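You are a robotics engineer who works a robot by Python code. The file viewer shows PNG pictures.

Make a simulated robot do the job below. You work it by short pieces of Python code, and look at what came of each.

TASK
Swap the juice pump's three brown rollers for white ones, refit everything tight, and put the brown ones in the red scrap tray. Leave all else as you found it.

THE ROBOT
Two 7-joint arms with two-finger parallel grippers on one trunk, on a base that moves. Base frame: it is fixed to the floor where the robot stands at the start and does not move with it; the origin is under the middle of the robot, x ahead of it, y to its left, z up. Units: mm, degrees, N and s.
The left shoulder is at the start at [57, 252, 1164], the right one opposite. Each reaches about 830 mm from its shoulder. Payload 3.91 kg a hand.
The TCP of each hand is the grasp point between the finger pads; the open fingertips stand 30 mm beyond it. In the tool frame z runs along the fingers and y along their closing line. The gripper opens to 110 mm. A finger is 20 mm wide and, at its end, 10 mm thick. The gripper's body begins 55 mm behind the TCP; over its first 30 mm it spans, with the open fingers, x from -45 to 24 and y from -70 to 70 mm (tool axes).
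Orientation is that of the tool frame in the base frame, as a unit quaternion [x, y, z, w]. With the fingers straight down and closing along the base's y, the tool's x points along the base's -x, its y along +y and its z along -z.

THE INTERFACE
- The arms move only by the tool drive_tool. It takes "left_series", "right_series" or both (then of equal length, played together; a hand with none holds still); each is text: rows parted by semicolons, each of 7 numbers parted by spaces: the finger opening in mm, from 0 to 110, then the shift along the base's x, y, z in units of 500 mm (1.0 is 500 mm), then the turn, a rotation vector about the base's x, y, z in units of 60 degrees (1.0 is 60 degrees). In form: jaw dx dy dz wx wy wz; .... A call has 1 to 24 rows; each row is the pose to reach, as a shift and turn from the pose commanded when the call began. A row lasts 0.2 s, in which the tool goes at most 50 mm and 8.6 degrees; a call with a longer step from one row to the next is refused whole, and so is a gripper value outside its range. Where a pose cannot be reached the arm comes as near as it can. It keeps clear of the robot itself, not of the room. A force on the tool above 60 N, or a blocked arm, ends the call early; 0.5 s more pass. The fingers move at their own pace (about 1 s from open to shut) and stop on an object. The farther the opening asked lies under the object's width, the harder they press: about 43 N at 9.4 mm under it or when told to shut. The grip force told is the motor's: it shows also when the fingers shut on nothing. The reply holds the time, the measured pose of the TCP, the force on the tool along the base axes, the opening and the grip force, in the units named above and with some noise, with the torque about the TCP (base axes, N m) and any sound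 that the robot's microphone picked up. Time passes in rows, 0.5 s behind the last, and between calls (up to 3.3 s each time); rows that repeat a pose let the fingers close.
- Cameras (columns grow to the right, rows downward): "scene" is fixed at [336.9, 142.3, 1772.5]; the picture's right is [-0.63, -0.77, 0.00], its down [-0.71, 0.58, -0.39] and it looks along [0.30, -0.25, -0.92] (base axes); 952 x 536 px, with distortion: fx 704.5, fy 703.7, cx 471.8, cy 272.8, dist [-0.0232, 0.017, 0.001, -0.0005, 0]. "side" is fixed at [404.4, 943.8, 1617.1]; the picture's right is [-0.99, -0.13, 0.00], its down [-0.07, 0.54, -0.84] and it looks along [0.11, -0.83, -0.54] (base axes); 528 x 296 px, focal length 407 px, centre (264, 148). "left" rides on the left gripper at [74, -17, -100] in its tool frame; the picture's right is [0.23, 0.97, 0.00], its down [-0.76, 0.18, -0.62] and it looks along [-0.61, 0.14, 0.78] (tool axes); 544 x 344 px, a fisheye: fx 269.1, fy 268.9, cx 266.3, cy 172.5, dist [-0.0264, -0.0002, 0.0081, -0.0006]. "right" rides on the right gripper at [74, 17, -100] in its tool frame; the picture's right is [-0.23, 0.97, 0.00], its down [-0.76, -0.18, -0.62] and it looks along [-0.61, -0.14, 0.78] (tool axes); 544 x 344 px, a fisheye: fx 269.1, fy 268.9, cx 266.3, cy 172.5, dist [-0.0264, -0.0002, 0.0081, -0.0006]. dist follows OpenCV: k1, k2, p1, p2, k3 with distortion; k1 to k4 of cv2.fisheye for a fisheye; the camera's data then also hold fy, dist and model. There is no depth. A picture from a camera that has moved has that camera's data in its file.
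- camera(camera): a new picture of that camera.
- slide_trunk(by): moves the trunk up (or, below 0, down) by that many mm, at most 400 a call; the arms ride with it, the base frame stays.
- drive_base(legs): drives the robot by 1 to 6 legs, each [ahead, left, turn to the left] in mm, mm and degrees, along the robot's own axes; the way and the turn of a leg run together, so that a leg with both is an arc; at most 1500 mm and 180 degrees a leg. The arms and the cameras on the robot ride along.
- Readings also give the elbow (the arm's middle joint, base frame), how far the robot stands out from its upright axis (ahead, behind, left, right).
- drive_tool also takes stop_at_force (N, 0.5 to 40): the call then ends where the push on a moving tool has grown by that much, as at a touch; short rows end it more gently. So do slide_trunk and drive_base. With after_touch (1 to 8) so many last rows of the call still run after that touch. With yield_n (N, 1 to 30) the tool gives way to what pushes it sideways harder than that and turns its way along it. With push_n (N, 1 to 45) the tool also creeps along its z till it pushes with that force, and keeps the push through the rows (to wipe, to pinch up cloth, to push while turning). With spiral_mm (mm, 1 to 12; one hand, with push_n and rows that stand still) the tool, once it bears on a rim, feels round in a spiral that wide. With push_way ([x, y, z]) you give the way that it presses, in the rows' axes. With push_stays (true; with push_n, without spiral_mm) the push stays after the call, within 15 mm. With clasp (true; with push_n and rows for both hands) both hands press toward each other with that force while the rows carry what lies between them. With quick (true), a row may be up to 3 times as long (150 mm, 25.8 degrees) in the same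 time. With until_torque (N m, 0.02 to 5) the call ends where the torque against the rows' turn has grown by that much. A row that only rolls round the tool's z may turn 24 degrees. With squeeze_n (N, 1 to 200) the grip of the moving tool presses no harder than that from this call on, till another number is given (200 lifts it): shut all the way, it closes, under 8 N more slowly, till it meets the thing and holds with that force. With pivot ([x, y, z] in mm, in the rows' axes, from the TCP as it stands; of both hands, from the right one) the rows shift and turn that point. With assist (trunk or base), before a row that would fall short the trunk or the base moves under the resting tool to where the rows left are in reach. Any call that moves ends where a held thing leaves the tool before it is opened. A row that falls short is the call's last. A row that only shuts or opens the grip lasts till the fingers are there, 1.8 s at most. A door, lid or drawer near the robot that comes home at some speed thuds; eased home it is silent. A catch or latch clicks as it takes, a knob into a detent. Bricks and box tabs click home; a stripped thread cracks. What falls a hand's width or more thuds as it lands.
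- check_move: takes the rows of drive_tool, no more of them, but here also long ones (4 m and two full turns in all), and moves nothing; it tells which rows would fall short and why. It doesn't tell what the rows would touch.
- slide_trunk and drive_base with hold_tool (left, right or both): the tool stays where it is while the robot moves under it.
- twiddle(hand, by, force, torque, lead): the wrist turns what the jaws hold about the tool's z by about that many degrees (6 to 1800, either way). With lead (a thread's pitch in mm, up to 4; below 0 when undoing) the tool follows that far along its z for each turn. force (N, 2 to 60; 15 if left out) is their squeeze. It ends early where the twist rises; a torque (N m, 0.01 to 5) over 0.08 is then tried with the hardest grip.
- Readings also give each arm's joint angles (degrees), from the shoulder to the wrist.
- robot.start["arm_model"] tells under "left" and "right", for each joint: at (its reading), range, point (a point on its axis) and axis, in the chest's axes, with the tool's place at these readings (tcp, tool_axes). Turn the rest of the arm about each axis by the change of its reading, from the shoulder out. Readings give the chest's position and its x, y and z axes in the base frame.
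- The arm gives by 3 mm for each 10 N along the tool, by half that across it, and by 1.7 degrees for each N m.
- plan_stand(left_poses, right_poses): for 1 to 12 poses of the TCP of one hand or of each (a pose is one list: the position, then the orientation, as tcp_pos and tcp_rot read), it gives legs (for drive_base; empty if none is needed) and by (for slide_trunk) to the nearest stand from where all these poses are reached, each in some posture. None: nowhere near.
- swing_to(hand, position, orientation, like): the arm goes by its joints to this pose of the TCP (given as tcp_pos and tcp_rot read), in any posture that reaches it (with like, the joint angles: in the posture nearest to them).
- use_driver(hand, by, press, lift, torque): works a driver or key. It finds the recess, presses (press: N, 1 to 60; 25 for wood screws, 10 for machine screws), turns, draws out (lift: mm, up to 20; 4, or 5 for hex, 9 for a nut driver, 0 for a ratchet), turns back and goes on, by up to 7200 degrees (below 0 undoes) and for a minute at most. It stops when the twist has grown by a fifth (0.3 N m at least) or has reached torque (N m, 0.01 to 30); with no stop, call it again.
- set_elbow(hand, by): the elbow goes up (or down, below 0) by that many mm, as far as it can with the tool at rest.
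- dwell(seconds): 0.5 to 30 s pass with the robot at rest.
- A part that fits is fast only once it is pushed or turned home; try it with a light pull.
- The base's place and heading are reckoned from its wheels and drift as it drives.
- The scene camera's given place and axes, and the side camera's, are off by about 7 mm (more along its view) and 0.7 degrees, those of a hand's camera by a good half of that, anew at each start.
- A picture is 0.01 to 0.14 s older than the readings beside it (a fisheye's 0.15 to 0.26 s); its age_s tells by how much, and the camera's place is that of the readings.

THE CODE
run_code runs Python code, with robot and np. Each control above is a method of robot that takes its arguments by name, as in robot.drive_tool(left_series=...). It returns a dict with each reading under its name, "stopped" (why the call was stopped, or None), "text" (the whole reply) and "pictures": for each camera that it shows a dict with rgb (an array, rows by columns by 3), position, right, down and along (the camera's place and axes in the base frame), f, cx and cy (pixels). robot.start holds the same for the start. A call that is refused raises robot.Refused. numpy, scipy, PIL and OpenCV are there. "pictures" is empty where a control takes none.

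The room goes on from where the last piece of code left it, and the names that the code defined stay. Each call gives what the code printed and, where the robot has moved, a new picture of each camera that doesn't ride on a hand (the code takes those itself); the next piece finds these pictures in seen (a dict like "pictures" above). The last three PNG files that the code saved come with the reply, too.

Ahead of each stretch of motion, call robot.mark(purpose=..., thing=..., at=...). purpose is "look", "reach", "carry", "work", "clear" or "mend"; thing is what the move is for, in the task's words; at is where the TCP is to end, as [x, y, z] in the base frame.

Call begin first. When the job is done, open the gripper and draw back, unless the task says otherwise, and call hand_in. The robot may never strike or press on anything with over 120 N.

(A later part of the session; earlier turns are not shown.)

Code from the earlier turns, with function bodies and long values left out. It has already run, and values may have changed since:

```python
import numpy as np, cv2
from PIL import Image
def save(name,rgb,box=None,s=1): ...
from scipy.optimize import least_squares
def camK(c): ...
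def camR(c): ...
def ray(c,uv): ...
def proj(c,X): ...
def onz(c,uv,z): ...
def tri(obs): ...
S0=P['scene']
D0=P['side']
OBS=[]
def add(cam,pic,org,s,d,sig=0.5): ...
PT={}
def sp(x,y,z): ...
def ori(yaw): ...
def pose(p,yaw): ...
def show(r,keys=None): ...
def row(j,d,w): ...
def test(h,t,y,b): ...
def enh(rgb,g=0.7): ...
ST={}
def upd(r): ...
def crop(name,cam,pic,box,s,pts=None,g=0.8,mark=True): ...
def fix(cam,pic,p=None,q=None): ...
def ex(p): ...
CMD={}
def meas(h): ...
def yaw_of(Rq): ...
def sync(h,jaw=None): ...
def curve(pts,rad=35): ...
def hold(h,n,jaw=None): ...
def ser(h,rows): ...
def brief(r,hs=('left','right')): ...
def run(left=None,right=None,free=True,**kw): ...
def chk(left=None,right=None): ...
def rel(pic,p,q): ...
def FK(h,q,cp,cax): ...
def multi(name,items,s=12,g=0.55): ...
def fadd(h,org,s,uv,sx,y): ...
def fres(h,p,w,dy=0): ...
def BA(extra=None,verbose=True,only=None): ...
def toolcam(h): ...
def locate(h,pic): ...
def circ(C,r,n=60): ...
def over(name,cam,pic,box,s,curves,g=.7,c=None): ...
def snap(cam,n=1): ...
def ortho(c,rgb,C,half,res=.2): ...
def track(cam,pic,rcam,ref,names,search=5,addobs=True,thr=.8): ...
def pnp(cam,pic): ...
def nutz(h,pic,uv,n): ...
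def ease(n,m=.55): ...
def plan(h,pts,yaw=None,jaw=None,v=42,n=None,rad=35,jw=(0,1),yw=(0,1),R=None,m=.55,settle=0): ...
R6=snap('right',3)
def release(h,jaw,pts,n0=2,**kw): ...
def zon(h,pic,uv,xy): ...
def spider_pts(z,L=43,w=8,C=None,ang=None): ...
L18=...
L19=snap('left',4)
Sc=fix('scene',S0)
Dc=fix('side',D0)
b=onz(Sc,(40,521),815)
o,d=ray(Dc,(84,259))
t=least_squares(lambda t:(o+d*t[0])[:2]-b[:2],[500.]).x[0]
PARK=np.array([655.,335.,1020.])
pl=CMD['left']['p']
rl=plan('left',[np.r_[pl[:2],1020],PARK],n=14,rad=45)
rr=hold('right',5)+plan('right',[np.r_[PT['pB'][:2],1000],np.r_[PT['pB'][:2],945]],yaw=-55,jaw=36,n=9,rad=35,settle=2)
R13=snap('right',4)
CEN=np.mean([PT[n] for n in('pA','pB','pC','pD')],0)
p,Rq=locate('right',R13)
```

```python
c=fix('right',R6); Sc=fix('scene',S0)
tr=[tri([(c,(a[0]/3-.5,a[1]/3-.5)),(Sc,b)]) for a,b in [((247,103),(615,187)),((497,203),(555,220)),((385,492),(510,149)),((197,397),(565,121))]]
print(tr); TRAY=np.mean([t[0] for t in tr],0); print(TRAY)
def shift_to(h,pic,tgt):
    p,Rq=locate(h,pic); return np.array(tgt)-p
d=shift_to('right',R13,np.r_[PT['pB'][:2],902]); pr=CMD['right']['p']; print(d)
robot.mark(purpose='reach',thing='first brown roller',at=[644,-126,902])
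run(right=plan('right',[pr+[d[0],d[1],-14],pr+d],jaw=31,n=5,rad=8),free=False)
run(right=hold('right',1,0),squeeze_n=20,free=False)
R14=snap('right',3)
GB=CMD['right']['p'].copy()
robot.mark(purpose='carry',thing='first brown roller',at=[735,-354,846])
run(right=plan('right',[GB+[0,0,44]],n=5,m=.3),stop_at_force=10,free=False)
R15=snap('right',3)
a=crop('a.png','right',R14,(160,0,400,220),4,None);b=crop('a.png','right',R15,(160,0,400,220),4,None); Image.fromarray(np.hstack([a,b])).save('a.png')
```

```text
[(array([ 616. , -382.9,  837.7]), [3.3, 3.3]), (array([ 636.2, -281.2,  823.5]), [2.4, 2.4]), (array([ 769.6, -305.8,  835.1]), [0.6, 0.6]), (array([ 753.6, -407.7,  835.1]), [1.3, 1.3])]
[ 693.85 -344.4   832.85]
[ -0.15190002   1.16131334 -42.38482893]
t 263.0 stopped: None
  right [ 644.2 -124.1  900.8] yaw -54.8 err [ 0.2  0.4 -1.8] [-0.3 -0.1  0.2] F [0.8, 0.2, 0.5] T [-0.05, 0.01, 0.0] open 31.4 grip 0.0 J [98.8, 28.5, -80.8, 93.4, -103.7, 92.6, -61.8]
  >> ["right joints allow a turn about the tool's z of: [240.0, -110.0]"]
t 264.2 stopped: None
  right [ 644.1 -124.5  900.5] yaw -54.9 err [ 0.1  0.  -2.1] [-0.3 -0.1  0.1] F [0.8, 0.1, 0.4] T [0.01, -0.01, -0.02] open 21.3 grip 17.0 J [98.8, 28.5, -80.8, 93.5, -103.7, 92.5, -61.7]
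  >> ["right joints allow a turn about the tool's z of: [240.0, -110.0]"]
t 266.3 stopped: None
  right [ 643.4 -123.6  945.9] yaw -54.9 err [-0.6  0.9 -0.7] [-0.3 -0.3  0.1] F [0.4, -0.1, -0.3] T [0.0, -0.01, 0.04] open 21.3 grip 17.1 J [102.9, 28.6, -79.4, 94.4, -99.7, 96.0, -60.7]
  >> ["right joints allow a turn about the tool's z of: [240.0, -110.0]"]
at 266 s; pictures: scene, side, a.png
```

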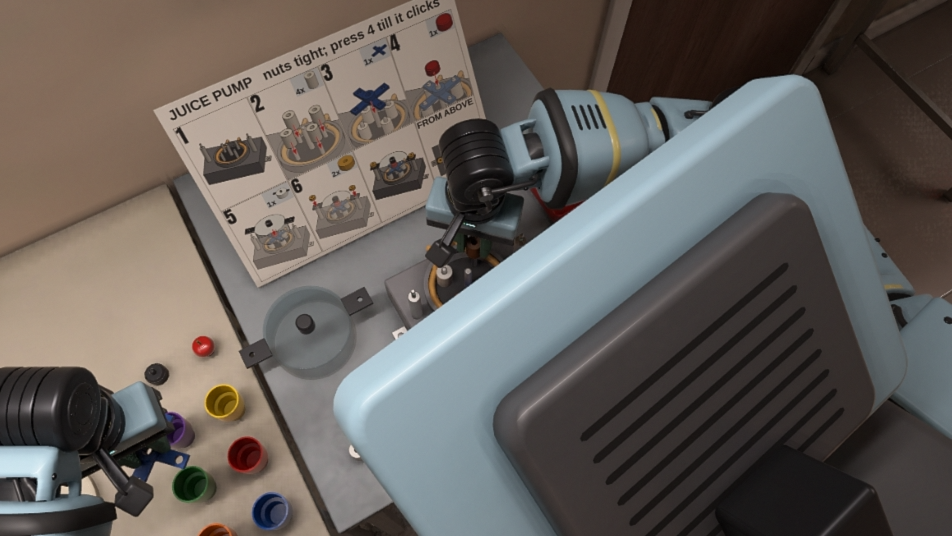

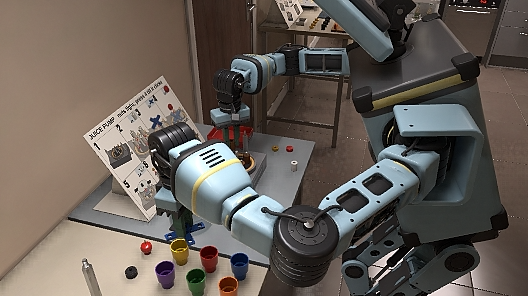

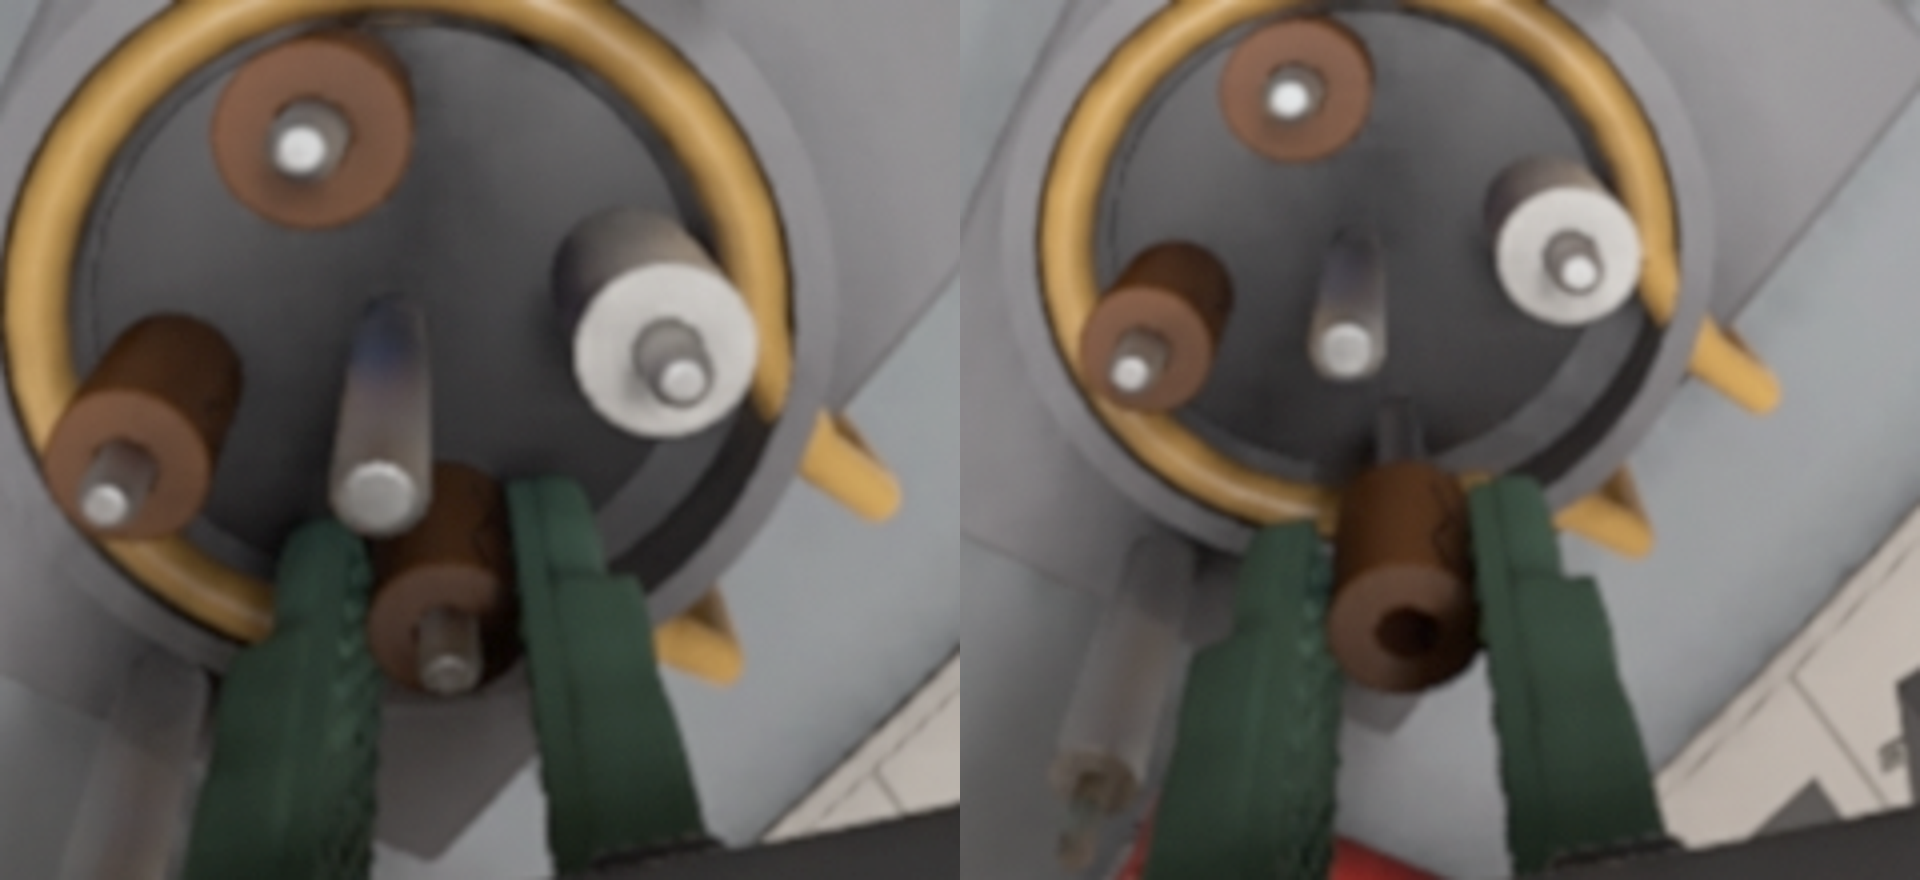

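```python
add('right',R14,(160,0),4,dict(pA=(682,378),pB=(447,668),pC=(103,503),pD=(299,148),spin=(380,491)),.4)
pnp('right',R14)
TC=np.array([695.,-346.]); TU=np.array([np.cos(np.radians(-10)),np.sin(np.radians(-10))])
def to_tray(u,z=852,yaw=-15):
    s=TC+u*TU; pr=CMD['right']['p']
    return plan('right',[np.r_[pr[:2],1010],np.r_[s,975],np.r_[s,z]],yaw=yaw,yw=(.12,.8),rad=45,v=44)
rr=to_tray(36)
if chk(right=rr):
    robot.mark(purpose='carry',thing='first brown roller',at=[730,-352,845])
    run(right=rr,free=False); pr=CMD['right']['p']
    run(right=plan('right',[pr-[0,0,14]],n=5,m=0),stop_at_force=3)
    R16=snap('right',3); crop('a.png','right',R16,(0,0,544,344),2,None)
```

```text
pnp n=5 tool [ 643.6 -124.2  901.9] yaw -54.92 [ 0.0027 -0.0045 -1.    ] rms 0.31 reading [ 644.1 -124.5  900.5]
check: every row is in reach
t 269.2 stopped: None
  right [ 731.3 -351.1  853.4] yaw -15.2 err [0.8 1.2 1.4] [ 0.1 -0.2 -0.2] F [0.7, 0.3, 0.1] T [0.01, 0.03, 0.03] open 21.3 grip 16.7 J [96.0, 41.3, -79.4, 66.2, -101.8, 83.0, -140.6]
  >> ["right joints allow a turn about the tool's z of: [320.0, -30.0]"]
t 270.6 stopped: stopped in row 5 (right hand): the force on the tool changed by as much as was asked; the commanded pose now lies on the row's line, as far along as the tool got
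  right [ 731.  -352.8  846.2] yaw -15.2 err [ 0.5 -0.5  8.2] [ 0.1 -0.2 -0.2] F [-1.1, 0.5, 0.3] T [0.0, 0.01, -0.03] open 21.3 grip 16.8 J [95.4, 41.1, -79.5, 65.5, -102.0, 82.2, -140.9]
  >> ["right joints allow a turn about the tool's z of: [320.0, -30.0]", "stopped in row 5 (right hand): the force on the tool changed by as much as was asked; the commanded pose now lies on the row's line, as far along as the tool got"]
at 271 s; pictures: scene, side, a.png
```

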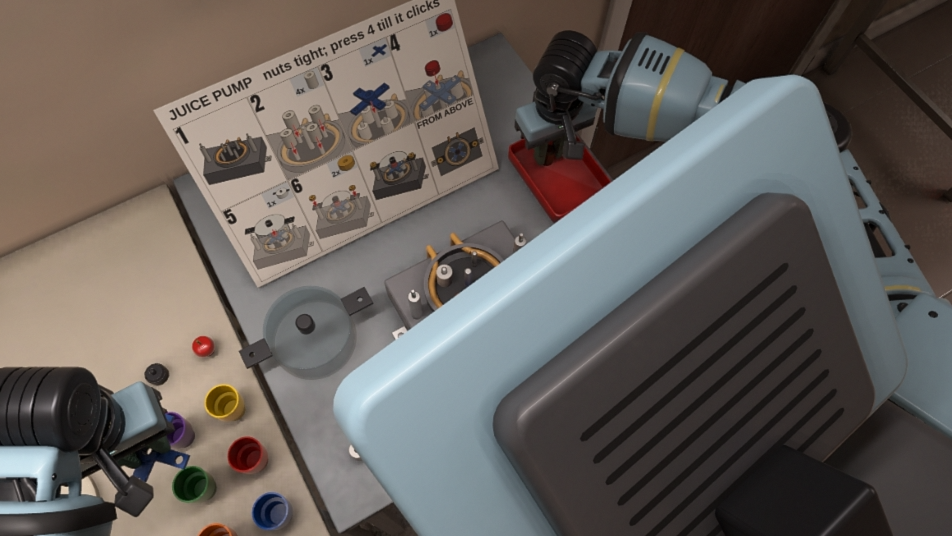

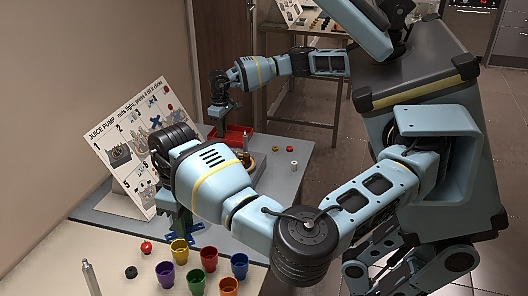

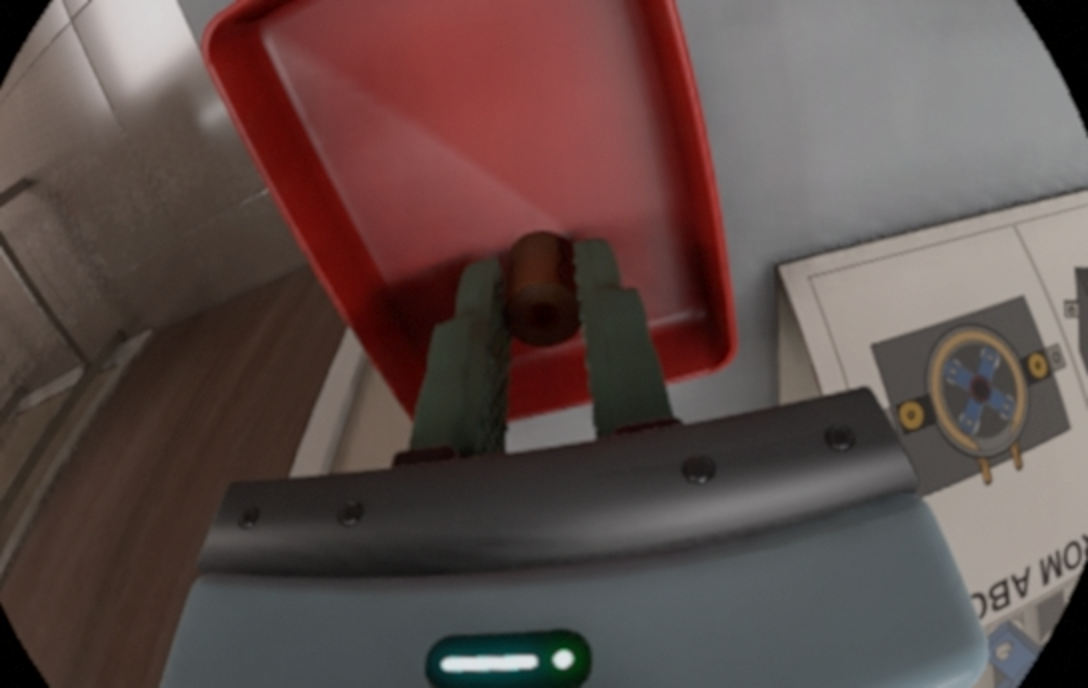

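```python
DR=dict(pA=2.3,pB=2.3,pC=2.3,pD=2.3,spin=3.6,sL=2.3,sR=2.3)
def discs(cam,pic,names,search=3.5,addobs=True,thr=8,skip=()):
    c=fix(cam,pic); out={}; g=cv2.cvtColor(pic['rgb'],cv2.COLOR_RGB2GRAY).astype(np.float32)
    for n in names:
        r0=DR[n]; u0=proj(c,PT[n])[0]
        if not(6<u0[0]<g.shape[1]-6 and 6<u0[1]<g.shape[0]-6): continue
        half=round((r0+1.6)/.2)*.2; I=ortho(c,g,PT[n],half+search+.1,.1 if False else .2)
        k=np.arange(-half,half+.01,.2); rr=np.hypot(*np.meshgrid(k,k)); a=(rr<=r0-.2)*1.; b=((rr>r0+.3)&(rr<=r0+1.5))*1.
        K=(a/a.sum()-b/b.sum()).astype(np.float32); m=cv2.matchTemplate(I,K,cv2.TM_CCORR); _,sc,_,loc=cv2.minMaxLoc(m)
        d=(np.array(loc)-(m.shape[0]-1)/2)*.2; ok=sc>thr and np.abs(d).max()<search-.3
        out[n]=(d.round(1).tolist(),round(sc),ok)
        if addobs and ok: OBS.append((cam,pic,n,proj(c,PT[n]+np.r_[d,0])[0],.5))
    print('discs',out)
discs('right',R13,['pA','pB','pC','pD','spin'],addobs=False); discs('right',R14,['pA','pB','pC','pD','spin'],addobs=False)
pr=CMD['right']['p']
rr=release('right',34,[np.r_[pr[:2],1000],np.r_[PT['pC'][:2],1010],np.r_[PT['pC'][:2],945]],yaw=-10,rad=45,v=44,settle=2)
if chk(right=rr):
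    robot.mark(purpose='reach',thing='second brown roller',at=[597,-118,902])
    run(right=rr,free=False)
    R17=snap('right',4)
    discs('right',R17,['pA','pC','pD','spin']); p,Rq=pnp('right',R17)
    crop('a.png','right',R17,(140,30,440,230),5,PT)
```

```text
discs {'pA': ([-0.2, 0.0], 86, np.True_), 'pB': ([0.0, 0.0], 66, np.True_), 'pC': ([0.0, 0.2], 80, np.True_), 'pD': ([0.2, 0.0], 119, np.True_), 'spin': ([-0.2, -0.2], 71, np.True_)}
discs {'pA': ([0.0, 0.0], 69, np.True_), 'pB': ([-0.2, -0.2], 19, np.True_), 'pC': ([0.2, -0.2], 67, np.True_), 'pD': ([0.4, -0.2], 110, np.True_), 'spin': ([0.2, -0.4], 59, np.True_)}
check: every row is in reach
t 274.8 stopped: None
  right [ 596.2 -115.8  943.7] yaw -10.0 err [-1.1  2.  -1.3] [-0.1  0.5  0. ] F [-0.1, -0.5, 0.2] T [-0.02, 0.03, 0.02] open 34.2 grip 0.0 J [101.6, 31.0, -79.7, 105.0, -99.2, 96.4, -97.6]
  >> ["right joints allow a turn about the tool's z of: [270.0, -70.0]"]
discs {'pA': ([0.8, -0.6], 62, np.True_), 'pC': ([-0.6, -2.0], 20, np.True_), 'pD': ([1.0, 0.0], 96, np.True_), 'spin': ([3.6, -1.2], 1, False)}
pnp n=3 tool [ 597.2 -115.8  941.6] yaw -9.97 [-0.0042 -0.0005 -1.    ] rms 0.92 reading [ 596.2 -115.8  943.7]
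at 275 s; pictures: scene, side, a.png
```

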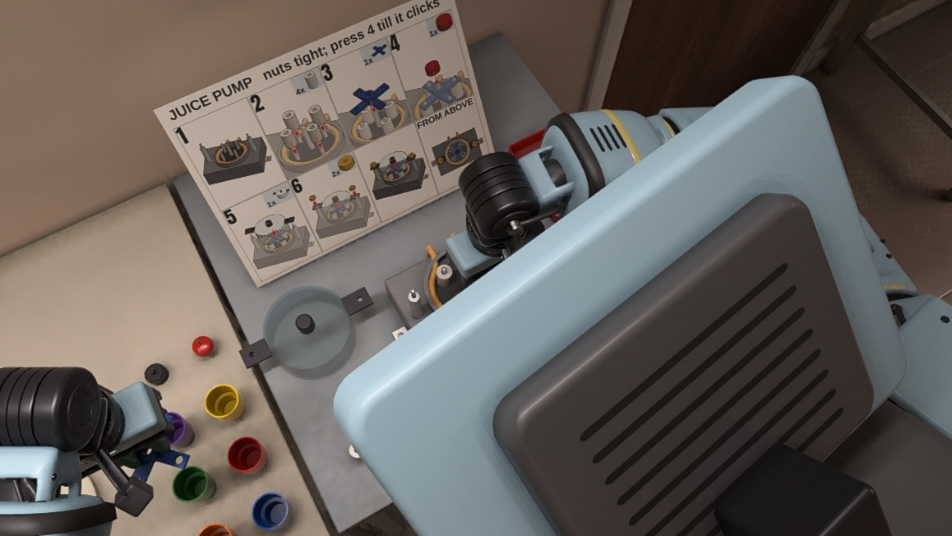

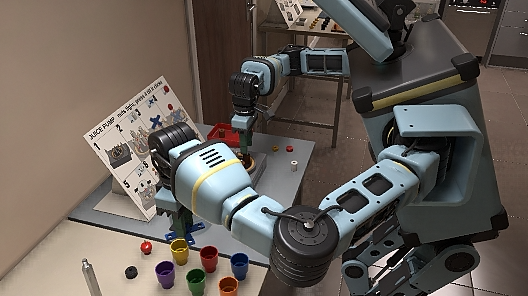

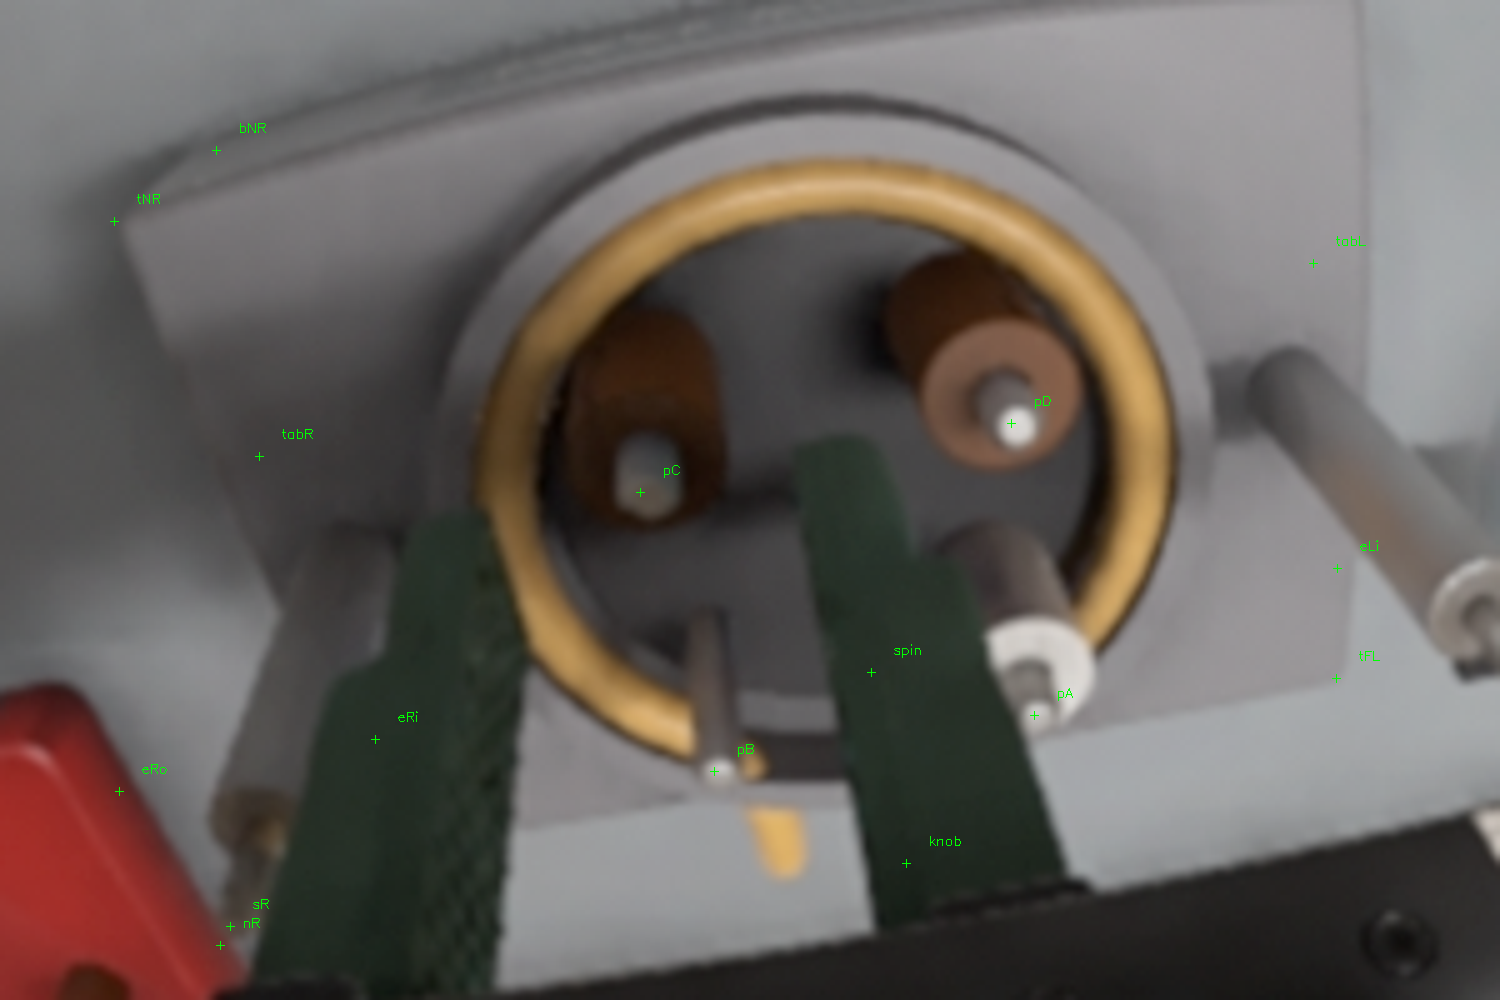

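```python
def drop(pic,names=None): OBS[:]=[o for o in OBS if not(o[1] is pic and(names is None or o[2] in names))]
drop(R17); add('right',R17,(140,30),5,dict(pC=(650,496),pB=(718,771),pA=(1036,715),pD=(1017,427)),.4); add('right',R17,(140,30),5,dict(tNR=(120,228),tFL=(1341,681)),.7)
pnp('right',R17)
def pull_brown(n,pic,thing,u):
    d=shift_to('right',pic,np.r_[PT[n][:2],902]); pr=CMD['right']['p']; print('shift',d)
    robot.mark(purpose='reach',thing=thing,at=[round(PT[n][0]),round(PT[n][1]),902])
    run(right=plan('right',[pr+[d[0],d[1],-14],pr+d],yaw=-10,jaw=30,n=5,rad=8),free=False)
    r=run(right=hold('right',1,0),squeeze_n=20,free=False)
    a=snap('right',3)
    if not 19<r['right_opening']<23: print('BAD GRIP'); return a,None
    s=TC+u*TU; robot.mark(purpose='carry',thing=thing,at=[round(s[0]),round(s[1]),846])
    r=run(right=plan('right',[CMD['right']['p']+[0,0,42]],n=4,m=.3),stop_at_force=10,free=False)
    b=snap('right',3)
    if r['stopped']: return a,b
    rr=to_tray(u,851,-10)
    r=run(right=rr,free=False)
    if r['stopped']: return a,b
    run(right=plan('right',[CMD['right']['p']-[0,0,12]],n=4,m=0),stop_at_force=3)
    return a,b
R18,R19=pull_brown('pC',R17,'second brown roller',0)
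R20=snap('right',3)
a=crop('a.png','right',R18,(160,20,440,240),3,None);b=crop('a.png','right',R19,(160,20,440,240),3,None); Image.fromarray(np.hstack([a,b])).save('a.png')
crop('b.png','right',R20,(0,0,544,344),2,None);
```

```text
pnp n=6 tool [ 595.9 -116.3  942.7] yaw -9.99 [-0.0043 -0.0003 -1.    ] rms 0.45 reading [ 596.2 -115.8  943.7]
shift [  1.40299787  -1.51879103 -40.69319778]
t 276.3 stopped: None
  right [ 597.3 -119.6  903.4] yaw -10.0 err [-1.4 -0.3 -0.9] [-0.2  0.1  0. ] F [0.6, 0.0, -0.3] T [-0.01, 0.0, 0.02] open 30.3 grip 0.1 J [98.1, 31.3, -82.0, 104.0, -103.3, 93.0, -98.7]
  >> ["right joints allow a turn about the tool's z of: [280.0, -70.0]"]
t 277.4 stopped: None
  right [ 599.5 -118.7  902.6] yaw -9.9 err [ 0.8  0.6 -1.7] [0.1 0.1 0.1] F [0.4, 3.7, 0.0] T [0.02, 0.01, -0.02] open 21.4 grip 16.5 J [98.1, 31.3, -82.0, 103.9, -103.3, 92.8, -98.9]
  >> ["right joints allow a turn about the tool's z of: [280.0, -70.0]"]
t 279.5 stopped: None
  right [ 600.7 -118.7  943.5] yaw -9.9 err [ 2.   0.6 -2.8] [0.1 0.1 0.1] F [0.5, -0.7, -0.5] T [-0.03, 0.04, -0.01] open 20.9 grip 20.7 J [101.6, 31.4, -79.3, 104.7, -99.2, 96.5, -98.4]
  >> ["right joints allow a turn about the tool's z of: [270.0, -70.0]"]
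t 282.4 stopped: None
  right [ 694.3 -348.8  849.5] yaw -9.6 err [-0.7 -2.8 -1.5] [-0.  -0.1  0.4] F [0.5, 0.7, 0.5] T [0.0, 0.0, 0.02] open 20.9 grip 21.0 J [93.8, 47.3, -79.2, 78.5, -102.7, 83.0, -139.5]
  >> ["right joints allow a turn about the tool's z of: [340.0, -30.0]"]
t 283.4 stopped: stopped in row 3 (right hand): the force on the tool changed by as much as was asked; the commanded pose now lies on the row's line, as far along as the tool got
  right [ 694.  -347.9  846.1] yaw -9.8 err [-1.  -1.9  7.1] [-0.  -0.1  0.2] F [-0.6, -0.5, -0.8] T [-0.01, -0.02, -0.01] open 20.9 grip 20.9 J [93.7, 47.1, -79.2, 78.2, -102.7, 82.8, -139.7]
  >> ["right joints allow a turn about the tool's z of: [340.0, -30.0]", "stopped in row 3 (right hand): the force on the tool changed by as much as was asked; the commanded pose now lies on the row's line, as far along as the tool got"]
at 283 s; pictures: scene, side, a.png, b.png
```

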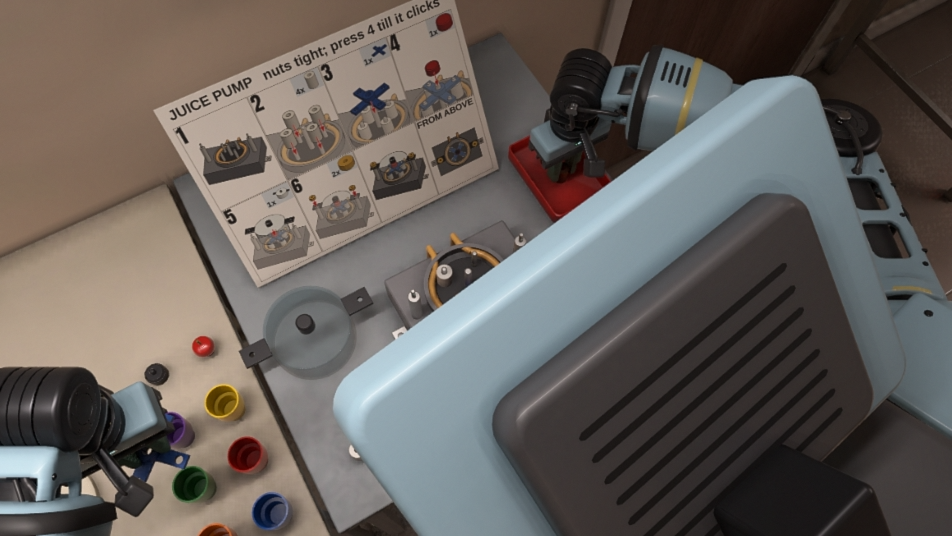

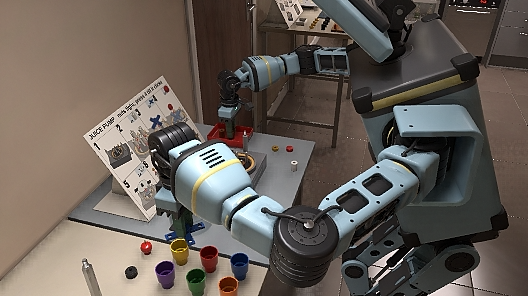

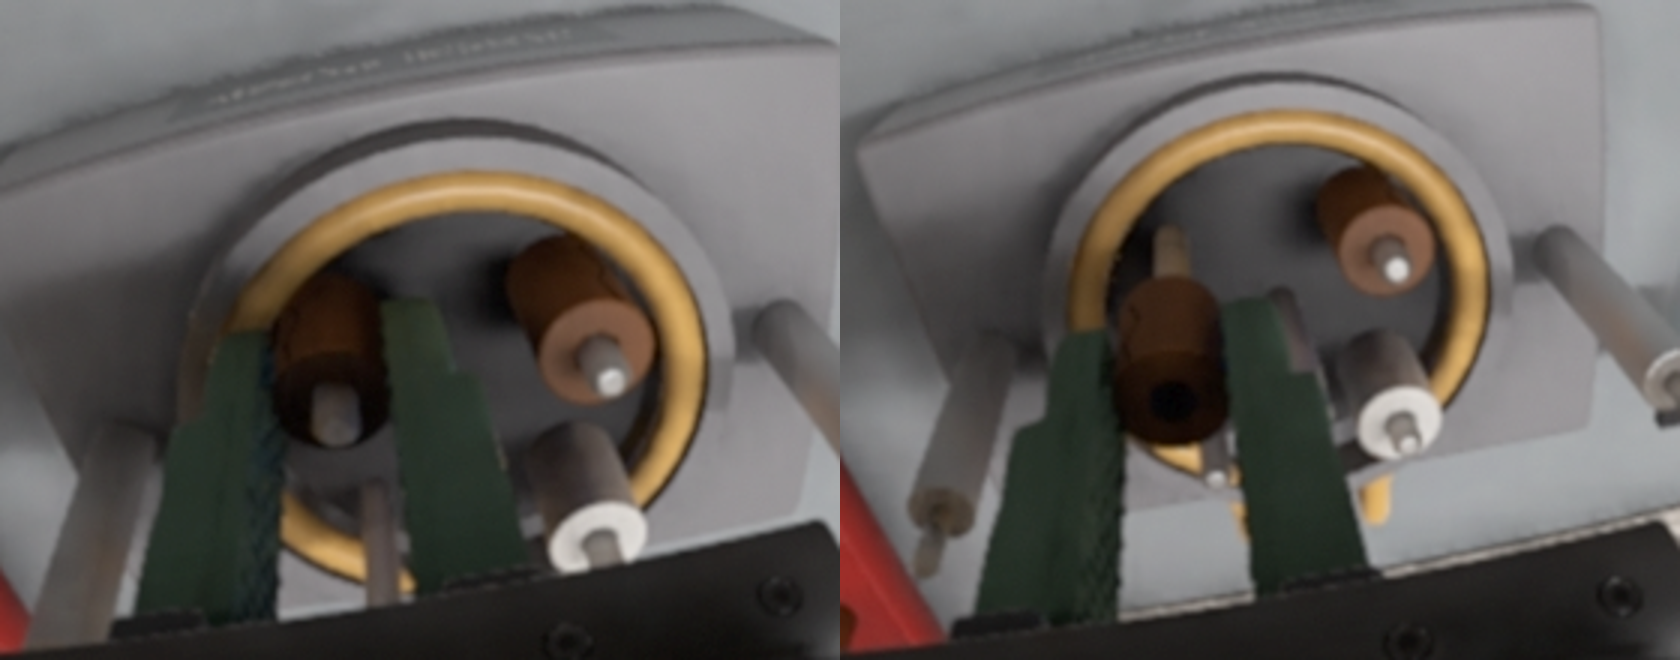

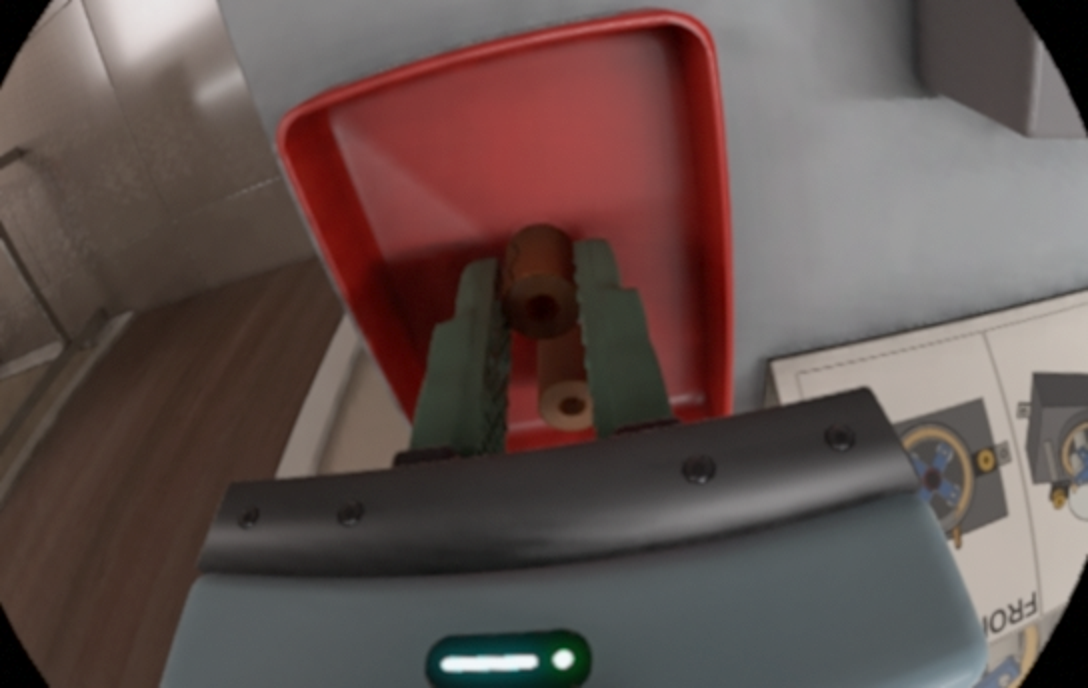

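```python
pr=CMD['right']['p']
rr=release('right',34,[np.r_[pr[:2],1000],np.r_[PT['pD'][:2],1010],np.r_[PT['pD'][:2],945]],yaw=-10,rad=45,v=44,settle=2)
if chk(right=rr):
    robot.mark(purpose='reach',thing='third brown roller',at=[605,-70,902])
    run(right=rr,free=False)
    R21=snap('right',4)
    discs('right',R21,['pA','pB','pC','pD','spin','sL'],thr=35); p,Rq=pnp('right',R21)
    crop('a.png','right',R21,(100,30,420,230),5,PT)
```

```text
check: every row is in reach
t 287.3 stopped: None
  right [604.2 -65.9 946.5] yaw -9.8 err [-1.1  4.6  1.5] [-0.   0.   0.2] F [-0.1, 0.5, -0.8] T [0.0, 0.02, 0.01] open 33.9 grip 0.1 J [105.4, 23.0, -83.2, 99.0, -97.6, 94.5, -95.0]
  >> ["right joints allow a turn about the tool's z of: [270.0, -70.0]"]
discs {'pA': ([-0.6, -3.6], 42, np.False_), 'pB': ([-3.0, -1.4], 1, False), 'pC': ([-1.8, -0.4], 27, False), 'pD': ([1.6, 1.2], 23, False), 'spin': ([3.6, 3.4], 18, False), 'sL': ([0.6, 0.4], 14, False)}
Traceback (most recent call last):
  File "code51", line 8, in <module>
    discs('right',R21,['pA','pB','pC','pD','spin','sL'],thr=35); p,Rq=pnp('right',R21)
                                                                      ~~~^^^^^^^^^^^^^
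  File "code18", line 21, in pnp
    s=least_squares(lambda q:np.r_[((proj(fix(cam,pic,None,q),X)-uv)/sg).ravel(),q/np.array(PSIG)],np.zeros(6),loss='soft_l1',f_scale=2)
  File "code18", line 21, in <lambda>
    s=least_squares(lambda q:np.r_[((proj(fix(cam,pic,None,q),X)-uv)/sg).ravel(),q/np.array(PSIG)],np.zeros(6),loss='soft_l1',f_scale=2)
                                     ~~~~^^^^^^^^^^^^^^^^^^^^^^^
  File "code2", line 16, in proj
    X=np.atleast_2d(np.array(X,float)); q=(X-np.array(c['position']))@camR(c).T
                                           ~^~~~~~~~~~~~~~~~~~~~~~~~
ValueError: operands could not be broadcast together with shapes (1,0) (3,)
at 287 s; pictures: scene, side
```

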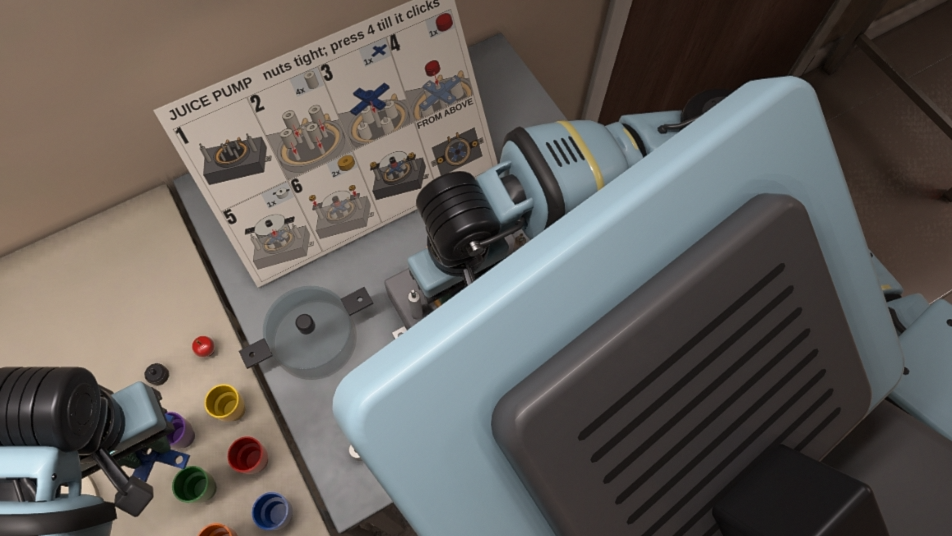

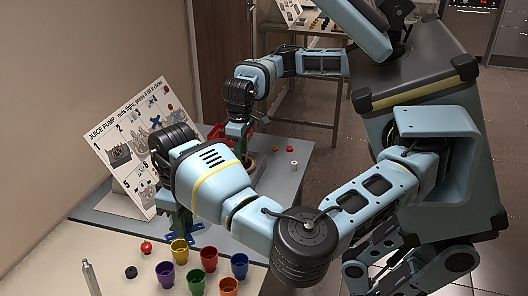

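```python
crop('a.png','right',R21,(100,30,420,230),5,PT,g=.6);
```

```text
at 287 s; pictures: a.png
```

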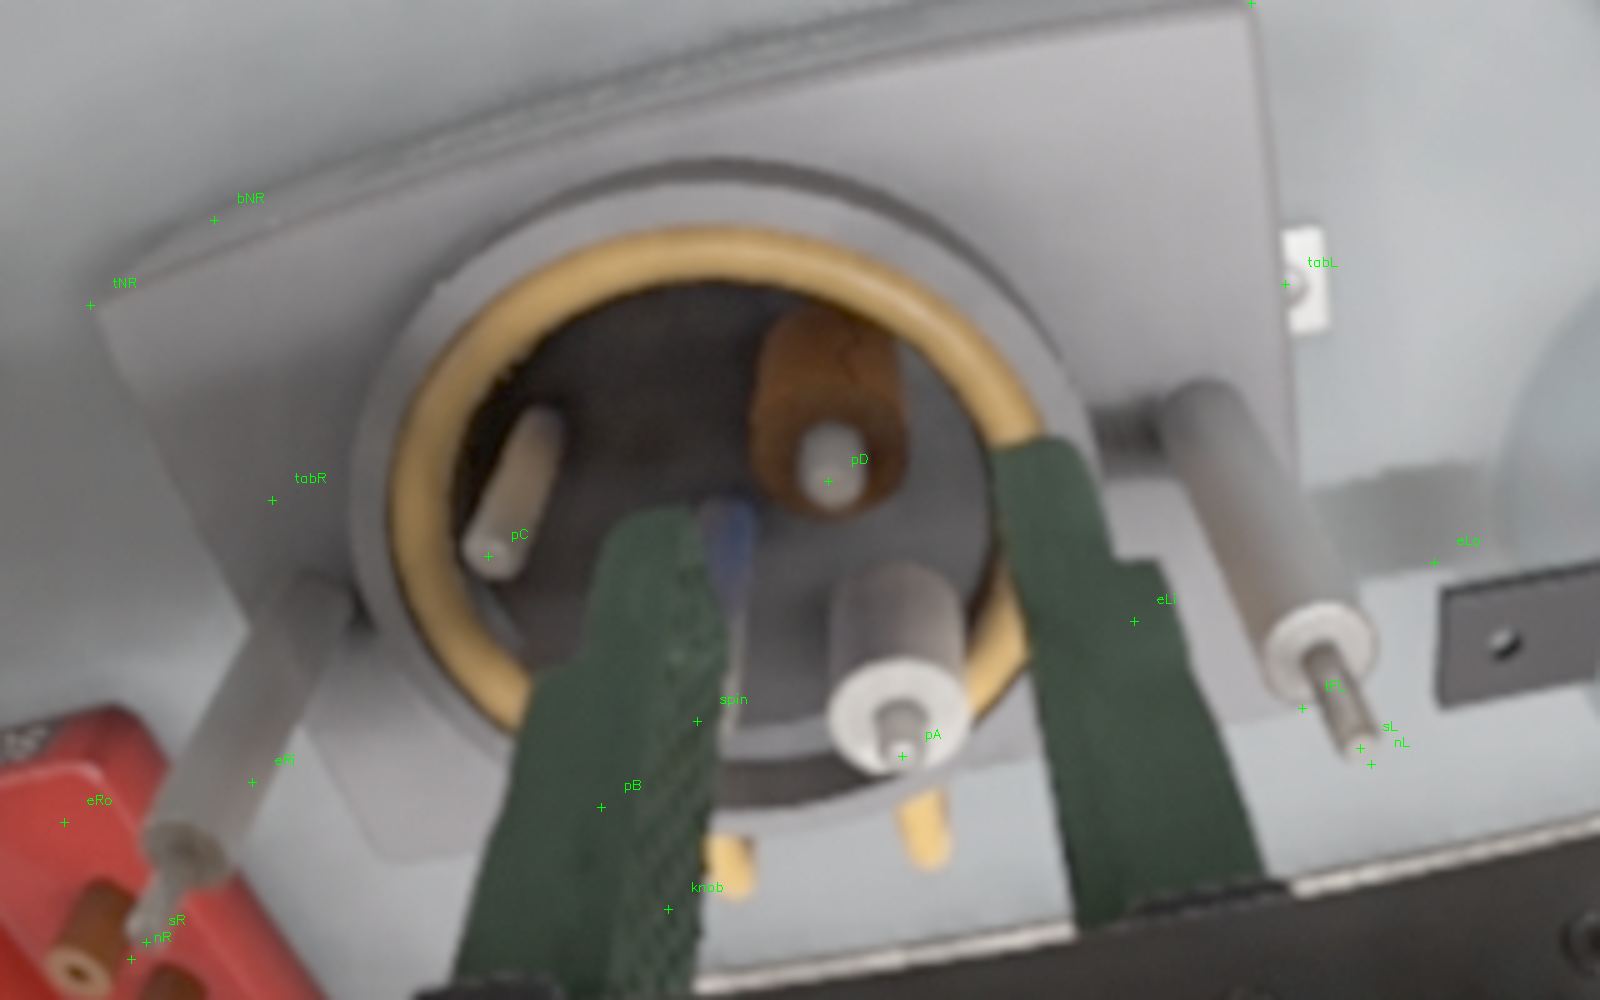

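```python
drop(R21); add('right',R21,(100,30),5,dict(pD=(833,485),pC=(488,558),pA=(903,755),sL=(1361,748)),.5); add('right',R21,(100,30),5,dict(tNR=(96,310),tNL=(1252,8)),.8)
pnp('right',R21); print(CMD['right']['p'])
add('right',R18,(160,20),3,dict(pD=(610,381),pC=(336,428),tNL=(836,45)),.6); pnp('right',R18); print('cmd at C grip',[598.7,-119.3,904.3])
add('right',R19,(160,20),3,dict(pD=(1397-840,269),pA=(1409-840,441),pB=(1216-840,478),tNL=(1597-840,10),tNR=(857-840,148)),.6); pnp('right',R19); print('cmd at C lift',[598.7,-119.3,946.3])
add('right',R15,(160,0),4,dict(pD=(1289-960,99),pA=(1578-960,272),pC=(1129-960,372),spin=(1346-960,349)),.5); pnp('right',R15); print('cmd at B lift',[644,-124.5,946.6])
```

```text
pnp n=6 tool [604.2 -66.7 946.8] yaw -9.88 [ 0.     -0.0016 -1.    ] rms 0.42 reading [604.2 -65.9 946.5]
[605.34232811 -70.53767126 945.        ]
pnp n=3 tool [ 597.6 -118.   903.2] yaw -9.79 [ 0.      0.0017 -1.    ] rms 0.67 reading [ 599.5 -118.7  902.6]
cmd at C grip [598.7, -119.3, 904.3]
pnp n=5 tool [ 599.1 -119.1  943.9] yaw -9.81 [-0.0026  0.0015 -1.    ] rms 0.38 reading [ 600.7 -118.7  943.5]
cmd at C lift [598.7, -119.3, 946.3]
pnp n=4 tool [ 644.2 -123.7  943.9] yaw -54.89 [ 0.0039 -0.0055 -1.    ] rms 0.33 reading [ 643.4 -123.6  945.9]
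cmd at B lift [644, -124.5, 946.6]
at 287 s; pictures: none, as the robot has not moved
```

```python
_run0=run
def guard(h,dz,f=3,n=4):
    """straight down (or up) till a touch; keeps the commanded x, y and turn"""
    c=dict(CMD[h]); p0=c['p'].copy(); off=p0[2]-meas(h)[0][2]
    r=run(**{h:plan(h,[p0+[0,0,dz]],n=n,m=0)},stop_at_force=f,free=False)
    if r['stopped']:
        CMD[h]['p']=np.r_[p0[:2],meas(h)[0][2]]; CMD[h]['R']=c['R']
    return r
CMD['right']['p']=np.array([604.8,-68.8,945.3])
pr=CMD['right']['p']; tg=np.r_[PT['pD'][:2],902]
robot.mark(purpose='reach',thing='third brown roller',at=[605,-70,902])
run(right=plan('right',[np.r_[tg[:2],931],tg],yaw=-10,jaw=31,n=5,rad=8),free=False)
r=run(right=hold('right',1,0),squeeze_n=20,free=False)
R22=snap('right',3)
assert 19<r['right_opening']<23
robot.mark(purpose='carry',thing='third brown roller',at=[659,-340,846])
r=run(right=plan('right',[CMD['right']['p']+[0,0,42]],n=4,m=.3),stop_at_force=10,free=False)
assert not r['stopped']
r=run(right=to_tray(-36,851,-10),free=False)
assert not r['stopped']
guard('right',-12)
R23=snap('right',3)
crop('a.png','right',R22,(100,30,420,230),5,PT,g=.6); crop('b.png','right',R23,(0,0,544,344),2,None);
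```

```text
t 288.7 stopped: None
  right [604.5 -70.7 902.4] yaw -9.8 err [-0.8 -0.2  0.4] [-0.  -0.   0.2] F [0.3, -0.2, 0.1] T [-0.01, -0.01, 0.0] open 32.0 grip 0.0 J [101.5, 23.4, -85.9, 98.2, -101.7, 90.8, -96.0]
  >> ["right joints allow a turn about the tool's z of: [270.0, -70.0]"]
t 290.2 stopped: None
  right [605.3 -69.9 902.3] yaw -10.2 err [-0.   0.6  0.3] [-0.1  0.  -0.2] F [0.3, 1.4, 0.7] T [0.02, -0.03, 0.01] open 20.8 grip 20.2 J [101.5, 23.4, -85.8, 98.2, -101.7, 90.9, -95.7]
  >> ["right joints allow a turn about the tool's z of: [270.0, -70.0]"]
t 292.4 stopped: None
  right [606.6 -70.3 945.2] yaw -10.3 err [1.3 0.2 1.2] [-0.1  0.  -0.3] F [0.2, -0.4, 0.0] T [-0.01, -0.02, 0.03] open 21.2 grip 20.4 J [105.1, 23.6, -83.1, 99.2, -97.8, 94.6, -95.0]
  >> ["right joints allow a turn about the tool's z of: [270.0, -70.0]"]
t 295.5 stopped: None
  right [ 662.1 -340.3  851.4] yaw -10.3 err [ 2.6 -0.6  0.4] [-0.1  0.  -0.3] F [0.3, -0.2, -0.9] T [-0.01, 0.0, 0.01] open 21.2 grip 20.9 J [95.8, 51.9, -84.0, 88.3, -101.2, 81.2, -133.2]
  >> ["right joints allow a turn about the tool's z of: [310.0, -40.0]"]
t 296.8 stopped: stopped in row 4 (right hand): the force on the tool changed by as much as was asked; the commanded pose now lies on the row's line, as far along as the tool got
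  right [ 660.7 -338.5  846.1] yaw -10.3 err [1.2 1.2 7.1] [-0.1  0.  -0.3] F [-0.4, -0.7, -0.4] T [0.0, 0.0, -0.01] open 21.2 grip 21.2 J [95.3, 51.8, -84.1, 88.2, -101.5, 80.8, -133.1]
  >> ["right joints allow a turn about the tool's z of: [310.0, -40.0]", "stopped in row 4 (right hand): the force on the tool changed by as much as was asked; the commanded pose now lies on the row's line, as far along as the tool got"]
at 297 s; pictures: scene, side, a.png, b.png
```

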